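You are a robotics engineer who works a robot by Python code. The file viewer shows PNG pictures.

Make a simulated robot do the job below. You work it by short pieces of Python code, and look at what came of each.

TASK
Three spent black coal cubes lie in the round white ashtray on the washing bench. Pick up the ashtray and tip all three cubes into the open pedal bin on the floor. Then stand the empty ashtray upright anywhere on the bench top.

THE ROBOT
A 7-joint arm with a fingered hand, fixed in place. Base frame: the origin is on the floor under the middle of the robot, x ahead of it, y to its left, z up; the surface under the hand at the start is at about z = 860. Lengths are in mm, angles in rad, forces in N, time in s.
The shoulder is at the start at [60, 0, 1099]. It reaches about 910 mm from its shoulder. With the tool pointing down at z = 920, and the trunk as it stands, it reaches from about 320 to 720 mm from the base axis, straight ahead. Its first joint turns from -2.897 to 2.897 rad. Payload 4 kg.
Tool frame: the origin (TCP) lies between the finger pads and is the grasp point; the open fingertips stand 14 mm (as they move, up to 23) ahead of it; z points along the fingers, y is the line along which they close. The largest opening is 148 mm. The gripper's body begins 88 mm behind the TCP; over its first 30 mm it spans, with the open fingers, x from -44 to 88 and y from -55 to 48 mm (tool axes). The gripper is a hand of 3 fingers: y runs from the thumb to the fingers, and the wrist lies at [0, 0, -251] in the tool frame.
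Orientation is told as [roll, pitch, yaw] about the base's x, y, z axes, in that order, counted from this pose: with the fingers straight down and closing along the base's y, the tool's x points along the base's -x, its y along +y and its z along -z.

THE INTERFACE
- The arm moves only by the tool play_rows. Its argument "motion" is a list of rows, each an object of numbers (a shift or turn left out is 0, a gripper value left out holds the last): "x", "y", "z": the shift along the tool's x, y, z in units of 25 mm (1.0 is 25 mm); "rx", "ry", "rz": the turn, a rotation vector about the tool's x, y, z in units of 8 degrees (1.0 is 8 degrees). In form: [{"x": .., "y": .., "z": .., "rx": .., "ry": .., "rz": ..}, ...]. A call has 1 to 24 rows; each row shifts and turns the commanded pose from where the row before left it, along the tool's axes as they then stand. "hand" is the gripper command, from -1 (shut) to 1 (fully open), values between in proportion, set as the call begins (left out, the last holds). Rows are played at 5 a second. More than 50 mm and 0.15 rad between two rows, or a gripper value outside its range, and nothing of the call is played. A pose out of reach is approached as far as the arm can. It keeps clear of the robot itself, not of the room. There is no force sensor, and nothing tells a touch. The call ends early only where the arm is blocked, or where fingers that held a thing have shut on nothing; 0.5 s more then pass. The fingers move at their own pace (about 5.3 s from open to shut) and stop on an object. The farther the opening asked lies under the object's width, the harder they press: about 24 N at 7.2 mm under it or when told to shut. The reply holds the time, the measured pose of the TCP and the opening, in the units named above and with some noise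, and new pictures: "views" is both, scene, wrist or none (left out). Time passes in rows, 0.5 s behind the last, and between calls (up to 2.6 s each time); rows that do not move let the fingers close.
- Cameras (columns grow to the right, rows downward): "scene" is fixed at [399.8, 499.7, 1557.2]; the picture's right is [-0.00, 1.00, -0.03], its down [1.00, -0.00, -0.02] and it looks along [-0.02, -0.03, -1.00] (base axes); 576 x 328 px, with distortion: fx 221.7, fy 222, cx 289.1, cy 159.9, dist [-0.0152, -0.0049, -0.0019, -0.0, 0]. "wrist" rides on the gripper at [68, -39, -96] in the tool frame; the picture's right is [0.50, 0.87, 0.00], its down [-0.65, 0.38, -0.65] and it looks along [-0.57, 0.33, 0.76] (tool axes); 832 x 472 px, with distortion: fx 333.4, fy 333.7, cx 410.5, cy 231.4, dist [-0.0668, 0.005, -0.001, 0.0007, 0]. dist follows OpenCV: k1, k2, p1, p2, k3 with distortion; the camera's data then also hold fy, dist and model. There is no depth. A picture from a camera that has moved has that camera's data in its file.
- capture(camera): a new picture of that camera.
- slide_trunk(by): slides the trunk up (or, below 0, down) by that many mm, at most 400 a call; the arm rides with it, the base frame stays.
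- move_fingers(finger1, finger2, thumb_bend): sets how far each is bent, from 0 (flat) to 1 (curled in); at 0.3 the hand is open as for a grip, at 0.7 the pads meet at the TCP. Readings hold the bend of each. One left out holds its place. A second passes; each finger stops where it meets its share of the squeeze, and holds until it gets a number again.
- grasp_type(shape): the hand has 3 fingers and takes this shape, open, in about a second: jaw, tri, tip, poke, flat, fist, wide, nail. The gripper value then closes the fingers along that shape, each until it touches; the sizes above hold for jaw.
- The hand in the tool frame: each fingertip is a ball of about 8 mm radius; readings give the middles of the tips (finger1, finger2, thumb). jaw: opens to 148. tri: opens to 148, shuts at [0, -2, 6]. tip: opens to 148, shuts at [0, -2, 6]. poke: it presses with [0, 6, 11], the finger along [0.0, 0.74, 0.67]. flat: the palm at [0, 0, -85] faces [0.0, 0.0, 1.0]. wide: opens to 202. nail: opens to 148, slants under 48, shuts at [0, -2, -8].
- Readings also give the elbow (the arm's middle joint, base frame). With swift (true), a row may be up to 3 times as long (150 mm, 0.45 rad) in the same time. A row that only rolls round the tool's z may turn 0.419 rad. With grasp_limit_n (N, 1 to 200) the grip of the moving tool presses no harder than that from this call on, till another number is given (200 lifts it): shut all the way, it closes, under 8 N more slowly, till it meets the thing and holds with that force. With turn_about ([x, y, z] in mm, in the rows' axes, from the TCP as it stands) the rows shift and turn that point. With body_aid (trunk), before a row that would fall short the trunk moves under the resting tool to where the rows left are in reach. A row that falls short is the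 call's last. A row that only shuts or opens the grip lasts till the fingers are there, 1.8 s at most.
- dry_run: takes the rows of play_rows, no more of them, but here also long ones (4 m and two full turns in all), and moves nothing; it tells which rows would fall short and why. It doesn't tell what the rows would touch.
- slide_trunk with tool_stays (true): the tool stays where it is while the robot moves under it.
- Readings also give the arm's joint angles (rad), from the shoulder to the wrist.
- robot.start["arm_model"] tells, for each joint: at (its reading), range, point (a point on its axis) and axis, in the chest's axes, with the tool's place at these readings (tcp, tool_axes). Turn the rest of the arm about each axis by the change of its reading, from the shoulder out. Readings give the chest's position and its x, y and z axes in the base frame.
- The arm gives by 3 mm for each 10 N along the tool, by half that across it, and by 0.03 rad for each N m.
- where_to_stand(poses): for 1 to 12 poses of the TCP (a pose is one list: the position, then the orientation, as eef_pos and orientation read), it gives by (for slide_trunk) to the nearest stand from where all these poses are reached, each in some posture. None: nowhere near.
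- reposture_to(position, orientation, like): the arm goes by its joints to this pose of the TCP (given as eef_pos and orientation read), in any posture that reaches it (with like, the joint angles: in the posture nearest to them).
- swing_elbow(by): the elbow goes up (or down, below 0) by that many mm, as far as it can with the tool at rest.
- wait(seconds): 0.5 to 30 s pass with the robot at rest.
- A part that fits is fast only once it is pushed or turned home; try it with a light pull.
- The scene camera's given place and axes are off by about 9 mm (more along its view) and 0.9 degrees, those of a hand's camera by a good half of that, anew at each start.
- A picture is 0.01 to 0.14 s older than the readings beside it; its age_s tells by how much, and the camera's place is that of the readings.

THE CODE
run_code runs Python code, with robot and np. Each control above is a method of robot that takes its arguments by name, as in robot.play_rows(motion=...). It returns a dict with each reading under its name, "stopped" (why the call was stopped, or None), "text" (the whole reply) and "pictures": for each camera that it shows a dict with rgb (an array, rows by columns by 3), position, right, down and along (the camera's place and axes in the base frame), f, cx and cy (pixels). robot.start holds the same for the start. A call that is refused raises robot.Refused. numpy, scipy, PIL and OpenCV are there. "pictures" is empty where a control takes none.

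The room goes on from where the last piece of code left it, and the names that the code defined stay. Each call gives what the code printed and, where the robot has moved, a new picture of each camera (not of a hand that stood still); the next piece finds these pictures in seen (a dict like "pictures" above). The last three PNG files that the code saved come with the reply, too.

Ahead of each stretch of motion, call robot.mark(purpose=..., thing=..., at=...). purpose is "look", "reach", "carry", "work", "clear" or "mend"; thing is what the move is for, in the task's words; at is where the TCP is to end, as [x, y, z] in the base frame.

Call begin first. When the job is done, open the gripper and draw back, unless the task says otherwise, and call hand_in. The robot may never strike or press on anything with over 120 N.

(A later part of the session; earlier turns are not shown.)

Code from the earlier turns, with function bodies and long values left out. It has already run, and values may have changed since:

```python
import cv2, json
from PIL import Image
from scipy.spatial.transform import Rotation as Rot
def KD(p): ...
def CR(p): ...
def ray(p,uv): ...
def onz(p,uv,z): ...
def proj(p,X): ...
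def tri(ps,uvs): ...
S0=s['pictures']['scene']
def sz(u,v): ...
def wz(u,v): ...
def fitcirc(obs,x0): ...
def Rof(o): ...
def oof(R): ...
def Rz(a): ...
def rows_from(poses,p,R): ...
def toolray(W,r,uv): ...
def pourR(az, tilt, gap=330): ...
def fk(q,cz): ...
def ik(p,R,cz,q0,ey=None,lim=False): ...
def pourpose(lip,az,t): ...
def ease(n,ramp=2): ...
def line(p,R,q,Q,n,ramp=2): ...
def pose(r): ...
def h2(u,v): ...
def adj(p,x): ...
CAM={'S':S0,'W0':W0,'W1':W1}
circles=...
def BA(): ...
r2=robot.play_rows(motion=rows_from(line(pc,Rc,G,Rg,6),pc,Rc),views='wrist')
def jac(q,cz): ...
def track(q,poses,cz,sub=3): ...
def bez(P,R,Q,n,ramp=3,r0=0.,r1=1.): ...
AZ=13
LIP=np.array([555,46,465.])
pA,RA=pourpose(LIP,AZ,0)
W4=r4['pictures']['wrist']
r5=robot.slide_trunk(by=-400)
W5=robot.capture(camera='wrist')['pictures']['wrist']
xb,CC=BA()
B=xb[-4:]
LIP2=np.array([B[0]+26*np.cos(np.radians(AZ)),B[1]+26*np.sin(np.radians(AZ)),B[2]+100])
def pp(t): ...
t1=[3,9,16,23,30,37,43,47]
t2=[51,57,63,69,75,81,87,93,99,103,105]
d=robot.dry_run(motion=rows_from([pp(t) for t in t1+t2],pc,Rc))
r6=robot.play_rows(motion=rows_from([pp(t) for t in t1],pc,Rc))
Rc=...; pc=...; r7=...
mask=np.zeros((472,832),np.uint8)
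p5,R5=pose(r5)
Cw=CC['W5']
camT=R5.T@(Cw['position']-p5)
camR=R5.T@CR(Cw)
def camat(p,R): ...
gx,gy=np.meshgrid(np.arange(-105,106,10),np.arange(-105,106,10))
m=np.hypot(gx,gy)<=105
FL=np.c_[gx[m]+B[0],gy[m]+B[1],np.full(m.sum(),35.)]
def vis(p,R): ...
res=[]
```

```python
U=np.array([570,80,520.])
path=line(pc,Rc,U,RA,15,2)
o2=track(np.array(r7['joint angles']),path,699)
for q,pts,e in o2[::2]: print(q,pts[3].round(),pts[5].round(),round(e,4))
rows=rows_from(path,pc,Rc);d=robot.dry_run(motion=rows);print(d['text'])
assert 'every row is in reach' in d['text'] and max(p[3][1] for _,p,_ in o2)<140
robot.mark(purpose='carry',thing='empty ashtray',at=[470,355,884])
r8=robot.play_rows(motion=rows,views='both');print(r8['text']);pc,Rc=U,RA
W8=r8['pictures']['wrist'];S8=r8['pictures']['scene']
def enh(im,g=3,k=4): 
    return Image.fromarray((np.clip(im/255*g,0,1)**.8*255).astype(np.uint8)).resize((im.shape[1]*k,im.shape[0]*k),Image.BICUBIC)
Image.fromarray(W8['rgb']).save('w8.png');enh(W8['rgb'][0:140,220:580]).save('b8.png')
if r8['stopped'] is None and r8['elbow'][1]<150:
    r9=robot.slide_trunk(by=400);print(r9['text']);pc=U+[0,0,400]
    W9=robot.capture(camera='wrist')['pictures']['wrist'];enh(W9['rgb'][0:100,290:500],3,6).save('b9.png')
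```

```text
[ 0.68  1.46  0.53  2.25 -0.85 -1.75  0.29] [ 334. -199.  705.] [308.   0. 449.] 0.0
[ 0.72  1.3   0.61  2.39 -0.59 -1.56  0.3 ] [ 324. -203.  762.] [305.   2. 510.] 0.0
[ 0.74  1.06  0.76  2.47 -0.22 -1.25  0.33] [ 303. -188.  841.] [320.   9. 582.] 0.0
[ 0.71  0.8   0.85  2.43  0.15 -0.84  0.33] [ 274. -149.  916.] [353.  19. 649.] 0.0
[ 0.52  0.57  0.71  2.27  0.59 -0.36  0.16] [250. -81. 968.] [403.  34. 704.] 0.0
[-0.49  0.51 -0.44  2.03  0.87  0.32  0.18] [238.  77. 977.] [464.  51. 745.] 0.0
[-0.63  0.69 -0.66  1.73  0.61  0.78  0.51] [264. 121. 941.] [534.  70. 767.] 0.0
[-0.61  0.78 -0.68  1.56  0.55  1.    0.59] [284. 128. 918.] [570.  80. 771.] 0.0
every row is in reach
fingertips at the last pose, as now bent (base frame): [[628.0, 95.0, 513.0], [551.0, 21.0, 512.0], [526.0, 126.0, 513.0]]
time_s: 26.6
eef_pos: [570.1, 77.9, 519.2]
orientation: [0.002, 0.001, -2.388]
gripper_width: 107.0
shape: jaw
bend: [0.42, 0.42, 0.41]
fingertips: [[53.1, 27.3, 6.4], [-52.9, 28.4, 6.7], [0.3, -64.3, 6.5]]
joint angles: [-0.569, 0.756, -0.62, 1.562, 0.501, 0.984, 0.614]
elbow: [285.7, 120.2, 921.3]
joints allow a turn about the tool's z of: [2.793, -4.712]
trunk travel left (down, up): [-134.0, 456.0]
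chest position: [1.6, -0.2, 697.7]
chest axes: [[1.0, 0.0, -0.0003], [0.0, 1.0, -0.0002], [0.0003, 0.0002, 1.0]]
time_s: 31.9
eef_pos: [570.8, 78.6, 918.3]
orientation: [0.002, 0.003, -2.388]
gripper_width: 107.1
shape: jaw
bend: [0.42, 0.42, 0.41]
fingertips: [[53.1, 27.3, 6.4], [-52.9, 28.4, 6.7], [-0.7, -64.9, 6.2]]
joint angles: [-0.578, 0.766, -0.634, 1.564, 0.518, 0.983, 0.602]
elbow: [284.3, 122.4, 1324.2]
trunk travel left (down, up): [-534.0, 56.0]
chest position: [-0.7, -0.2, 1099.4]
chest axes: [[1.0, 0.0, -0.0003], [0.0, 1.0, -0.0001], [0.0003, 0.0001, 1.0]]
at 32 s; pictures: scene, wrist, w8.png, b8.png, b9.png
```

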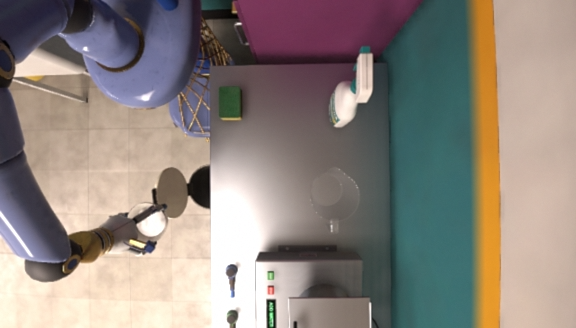

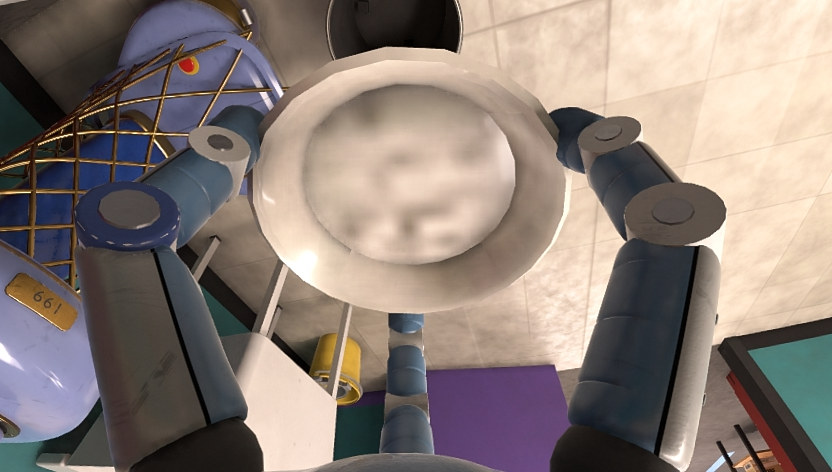

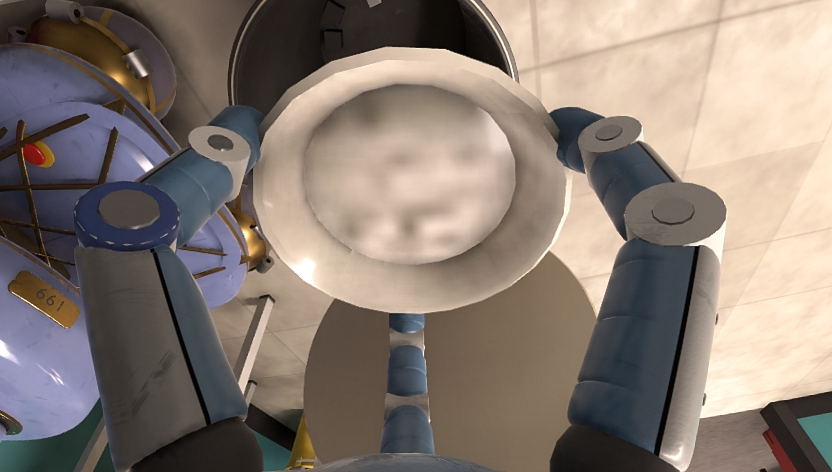

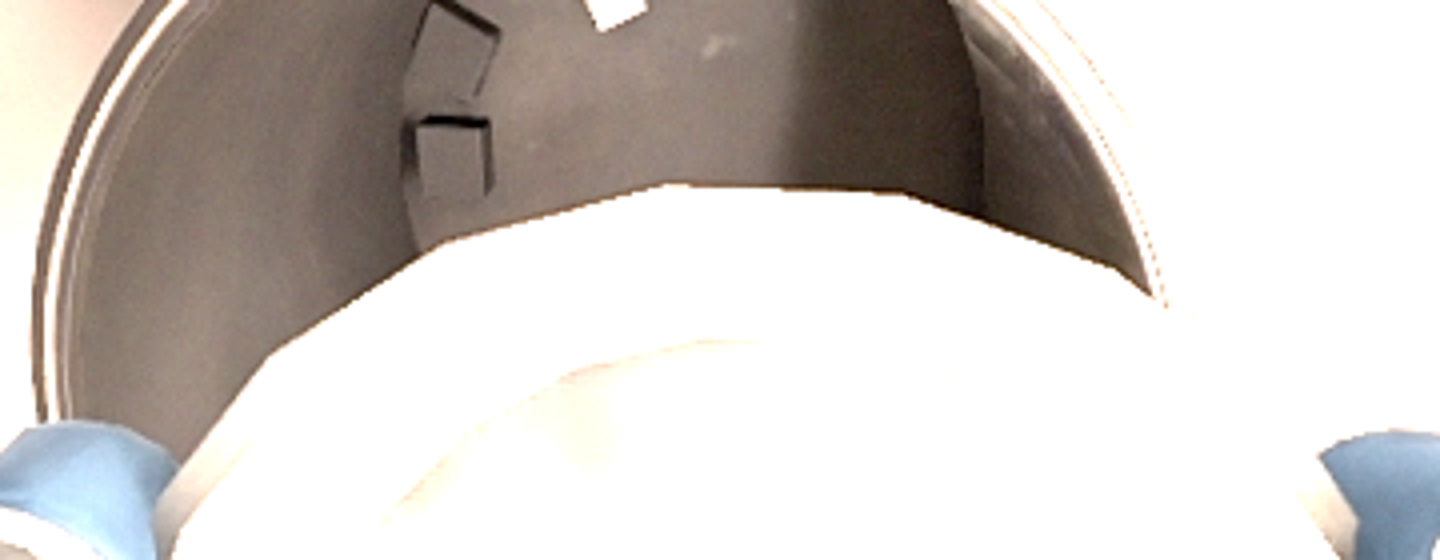

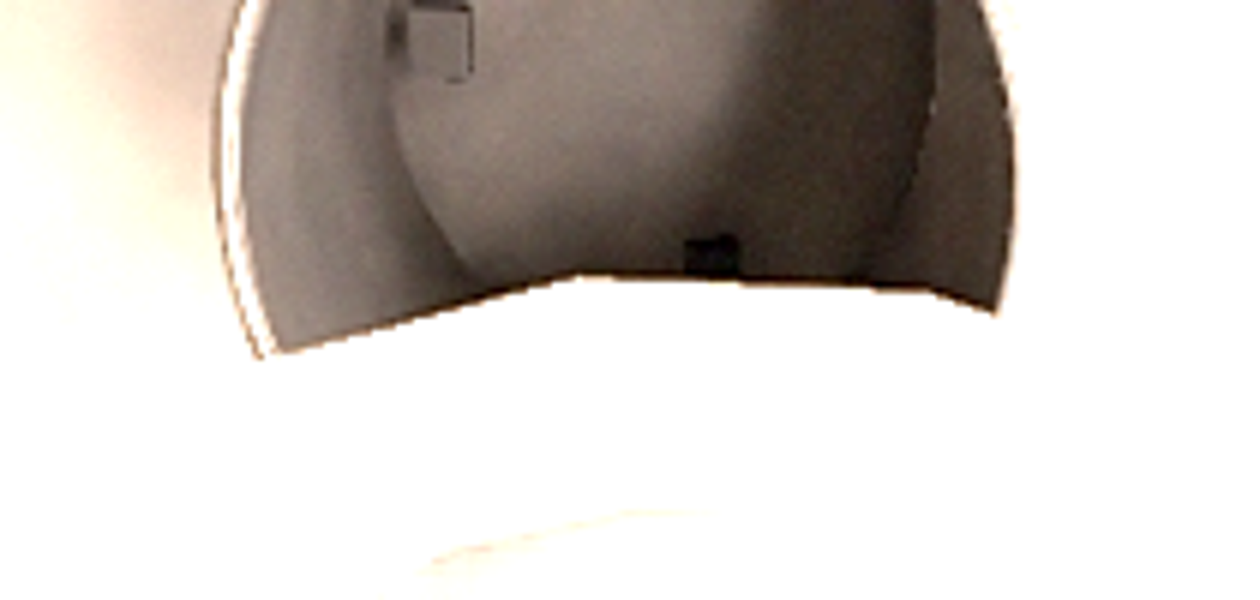

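```python
A8=adj(W8,xb[6:12]);A9=adj(W9,xb[6:12])
c8=onz(A8,[[220+450/4,52/4],[220+452/4,162/4]],40);c9=onz(A9,[[290+440/6,43/6],[290+712/6,262/6]],40);print(c8,c9)
print('third cube spot in the picture before the pour',proj(CC['W4'],c9[1]))
a=np.array(enh(W4['rgb'][0:80,280:470],4,6));b=np.array(enh(W9['rgb'][0:80,300:490],4,6))
u=(proj(CC['W4'],c9[1])[0]-[280,0])*6;cv2.circle(a,(int(u[0]),int(u[1])),50,(255,0,0),2)
Image.fromarray(np.vstack([a,b])).save('cmp.png')
Image.fromarray(np.hstack([r2['pictures']['wrist']['rgb'][30:330,240:590],W9['rgb'][30:330,240:590]])).resize((1750,750),Image.BICUBIC).save('grip.png')
print('machine edge',onz(CC['S'],[[257,252],[280,245]],860))
```

```text
[[455.69 120.53  40.  ]
 [440.8   85.4   40.  ]] [[446.56  87.61  40.  ]
 [531.05 -26.03  40.  ]]
third cube spot in the picture before the pour [[389.52  44.65]]
machine edge [[673.67 387.12 860.  ]
 [651.61 457.9  860.  ]]
at 32 s; pictures: cmp.png, grip.png
```

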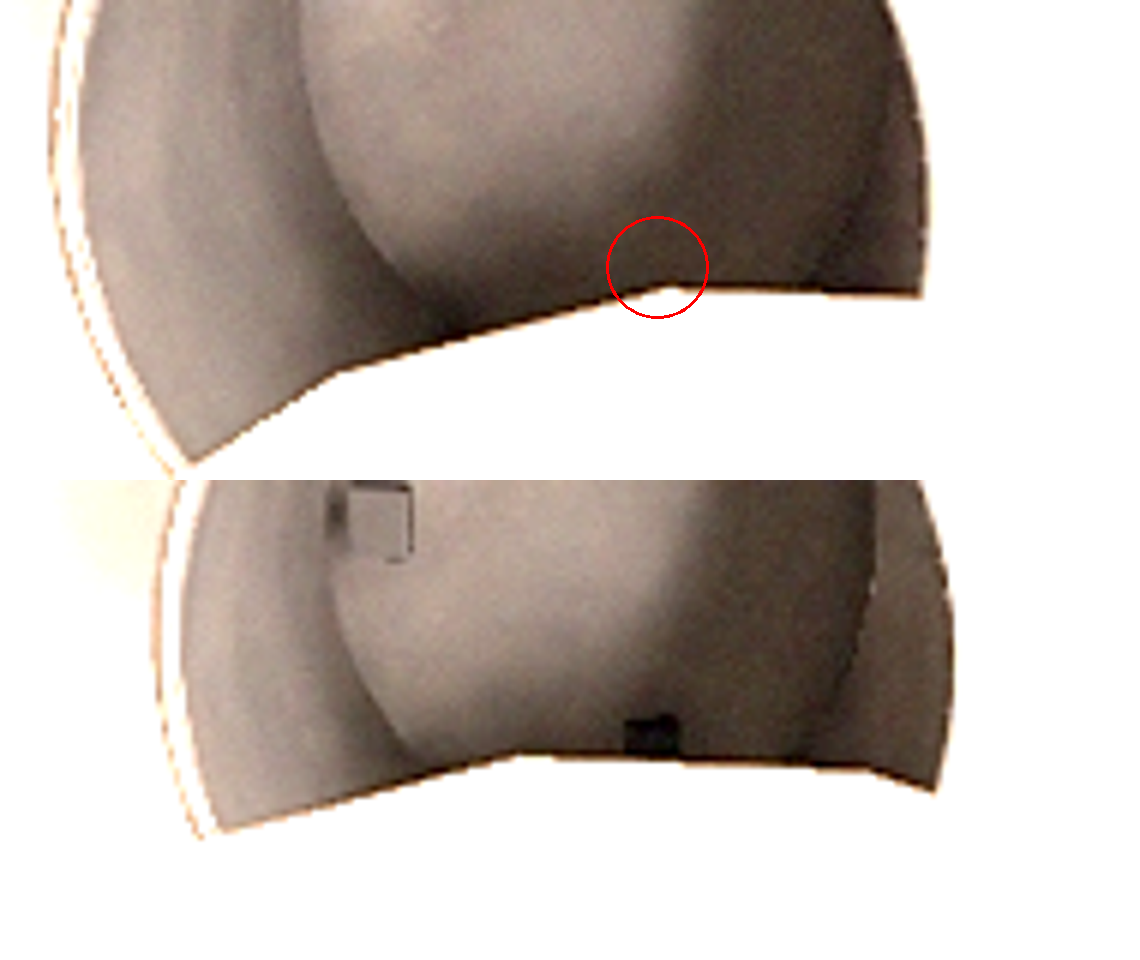

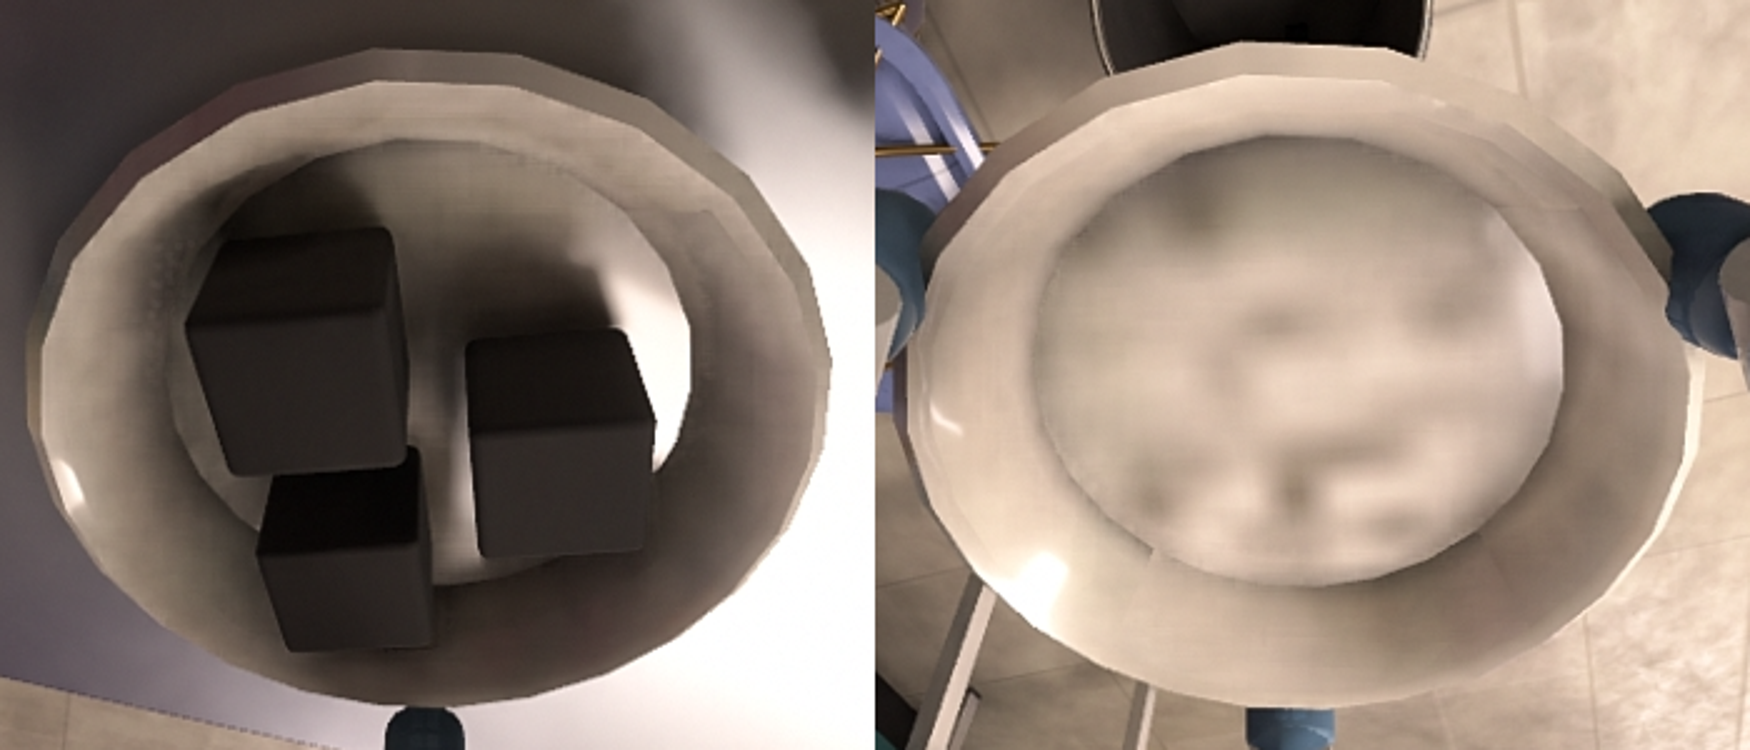

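```python
Pl=np.array([465,355,884.5]);Rp=Rz(25)@RA
path=bez([pc,pc+[-25,110,15],Pl+[8,-15,75],Pl+[0,0,6]],Rc,Rp,14,3,0,0.85)+[(Pl+[0,0,2],Rp),(Pl,Rp)]
print(np.array([p for p,_ in path]).round())
robot.mark(purpose='carry',thing='empty ashtray',at=Pl.tolist())
r10=robot.play_rows(motion=rows_from(path,pc,Rc),views='both');print(r10['text']);pc,Rc=Pl,Rp
```

```text
[[568.  87. 921.]
 [565. 101. 923.]
 [559. 121. 926.]
 [551. 148. 929.]
 [542. 175. 932.]
 [532. 201. 935.]
 [521. 228. 936.]
 [511. 254. 937.]
 [499. 280. 935.]
 [488. 306. 931.]
 [477. 331. 922.]
 [469. 346. 909.]
 [466. 353. 897.]
 [465. 355. 890.]
 [465. 355. 886.]
 [465. 355. 884.]]
time_s: 35.4
eef_pos: [464.0, 355.4, 883.5]
orientation: [0.0, 0.005, -1.956]
gripper_width: 107.0
shape: jaw
bend: [0.42, 0.42, 0.41]
fingertips: [[53.1, 27.3, 6.4], [-52.9, 28.4, 6.7], [-0.7, -64.9, 6.2]]
joint angles: [-1.033, 0.843, -0.487, 1.47, 0.449, 0.937, 0.801]
elbow: [215.2, 225.6, 1298.2]
joints allow a turn about the tool's z of: [2.618, -4.712]
trunk travel left (down, up): [-534.0, 56.0]
chest position: [-0.6, 0.7, 1096.9]
chest axes: [[1.0, 0.0, -0.0001], [0.0, 1.0, -0.0002], [0.0001, 0.0002, 1.0]]
at 35 s; pictures: scene, wrist
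```

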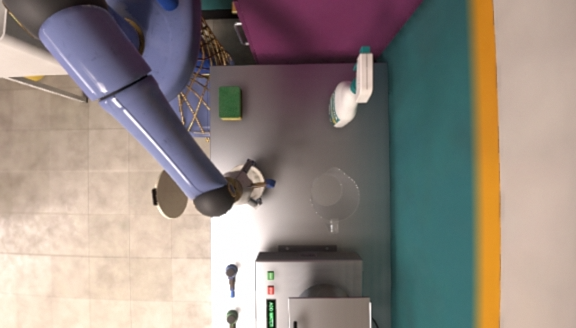

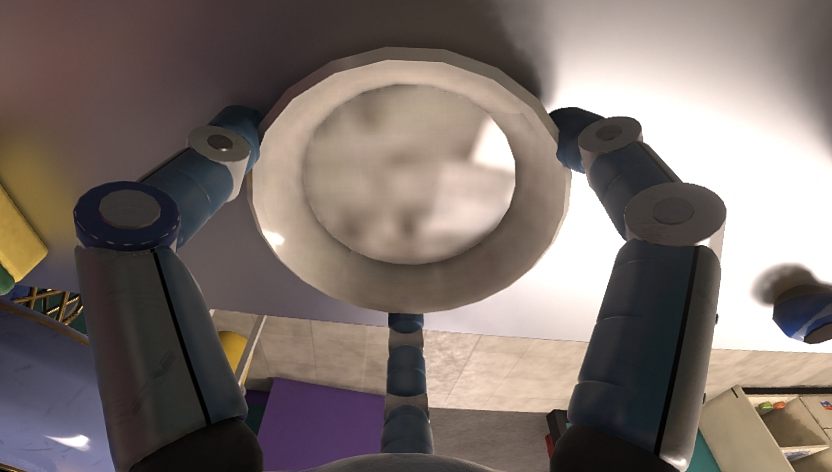

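```python
E=Pl+[0,0,140]
robot.mark(purpose='clear',thing='empty ashtray',at=E.tolist())
r11=robot.play_rows(motion=[{}],hand=1);print(r11['text'])
if r11['gripper_width']>138:
    r12=robot.play_rows(motion=rows_from(line(pc,Rc,E,Rc,7,2),pc,Rc),views='both');print(r12['text']);pc=E
    a=S0['rgb'];b=r12['pictures']['scene']['rgb']
    Image.fromarray(np.vstack([a,b])).resize((1152,1312),Image.BICUBIC).save('end.png')
```

```text
time_s: 37.0
eef_pos: [464.1, 355.6, 883.2]
orientation: [0.0, 0.005, -1.954]
gripper_width: 147.1
shape: jaw
bend: [0.3, 0.3, 0.31]
fingertips: [[70.7, 41.3, 5.5], [-71.2, 40.7, 6.5], [0.1, -81.6, 5.8]]
joint angles: [-1.033, 0.845, -0.487, 1.47, 0.449, 0.937, 0.801]
elbow: [215.2, 225.6, 1298.2]
joints allow a turn about the tool's z of: [2.618, -4.712]
trunk travel left (down, up): [-534.0, 56.0]
chest position: [-0.6, 0.7, 1096.9]
chest axes: [[1.0, 0.0, -0.0001], [0.0, 1.0, -0.0002], [0.0001, 0.0002, 1.0]]
time_s: 38.7
eef_pos: [462.1, 353.6, 1024.0]
orientation: [0.002, 0.005, -1.954]
gripper_width: 146.9
shape: jaw
bend: [0.3, 0.3, 0.31]
fingertips: [[70.7, 41.3, 5.5], [-71.2, 40.7, 6.5], [0.1, -81.6, 5.8]]
joint angles: [-1.056, 0.656, -0.541, 1.335, 0.339, 1.239, 0.881]
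elbow: [189.4, 190.5, 1347.1]
joints allow a turn about the tool's z of: [2.443, -4.538]
trunk travel left (down, up): [-534.0, 56.0]
chest position: [-0.7, 0.6, 1096.9]
chest axes: [[1.0, 0.0, 0.0], [0.0, 1.0, -0.0001], [0.0, 0.0001, 1.0]]
at 39 s; pictures: scene, wrist, end.png
```

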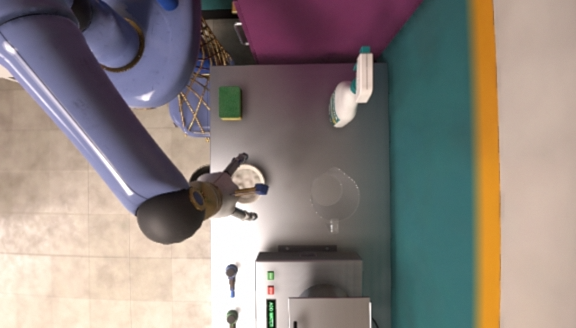

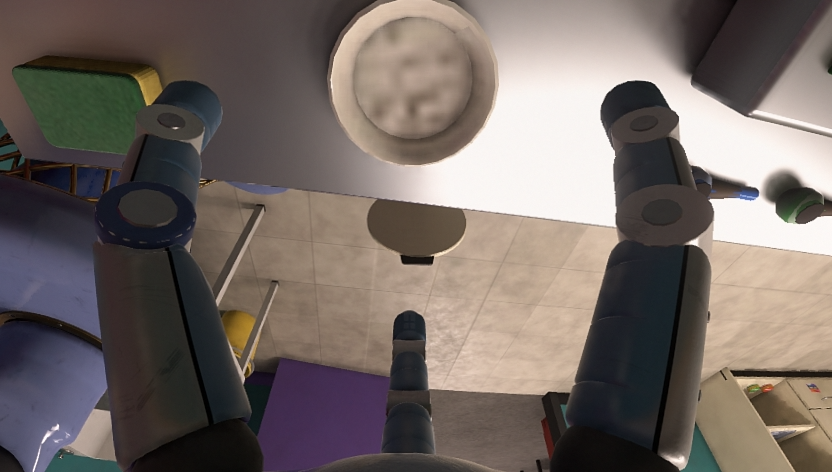

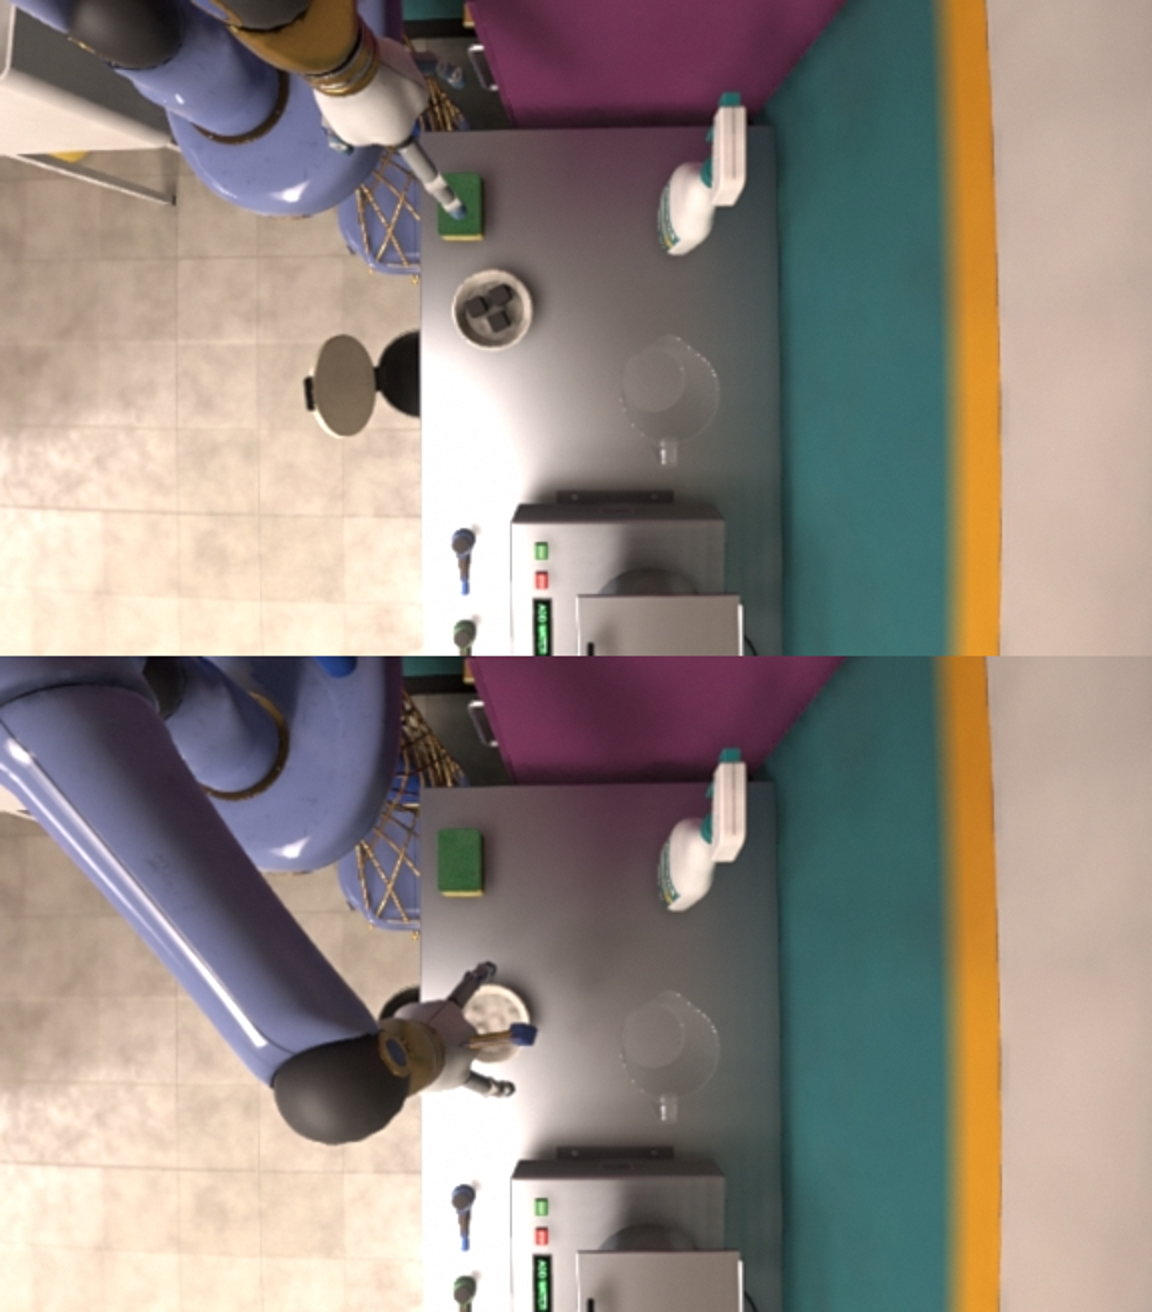

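Request:
hand_in()

```text
Handed in.
```

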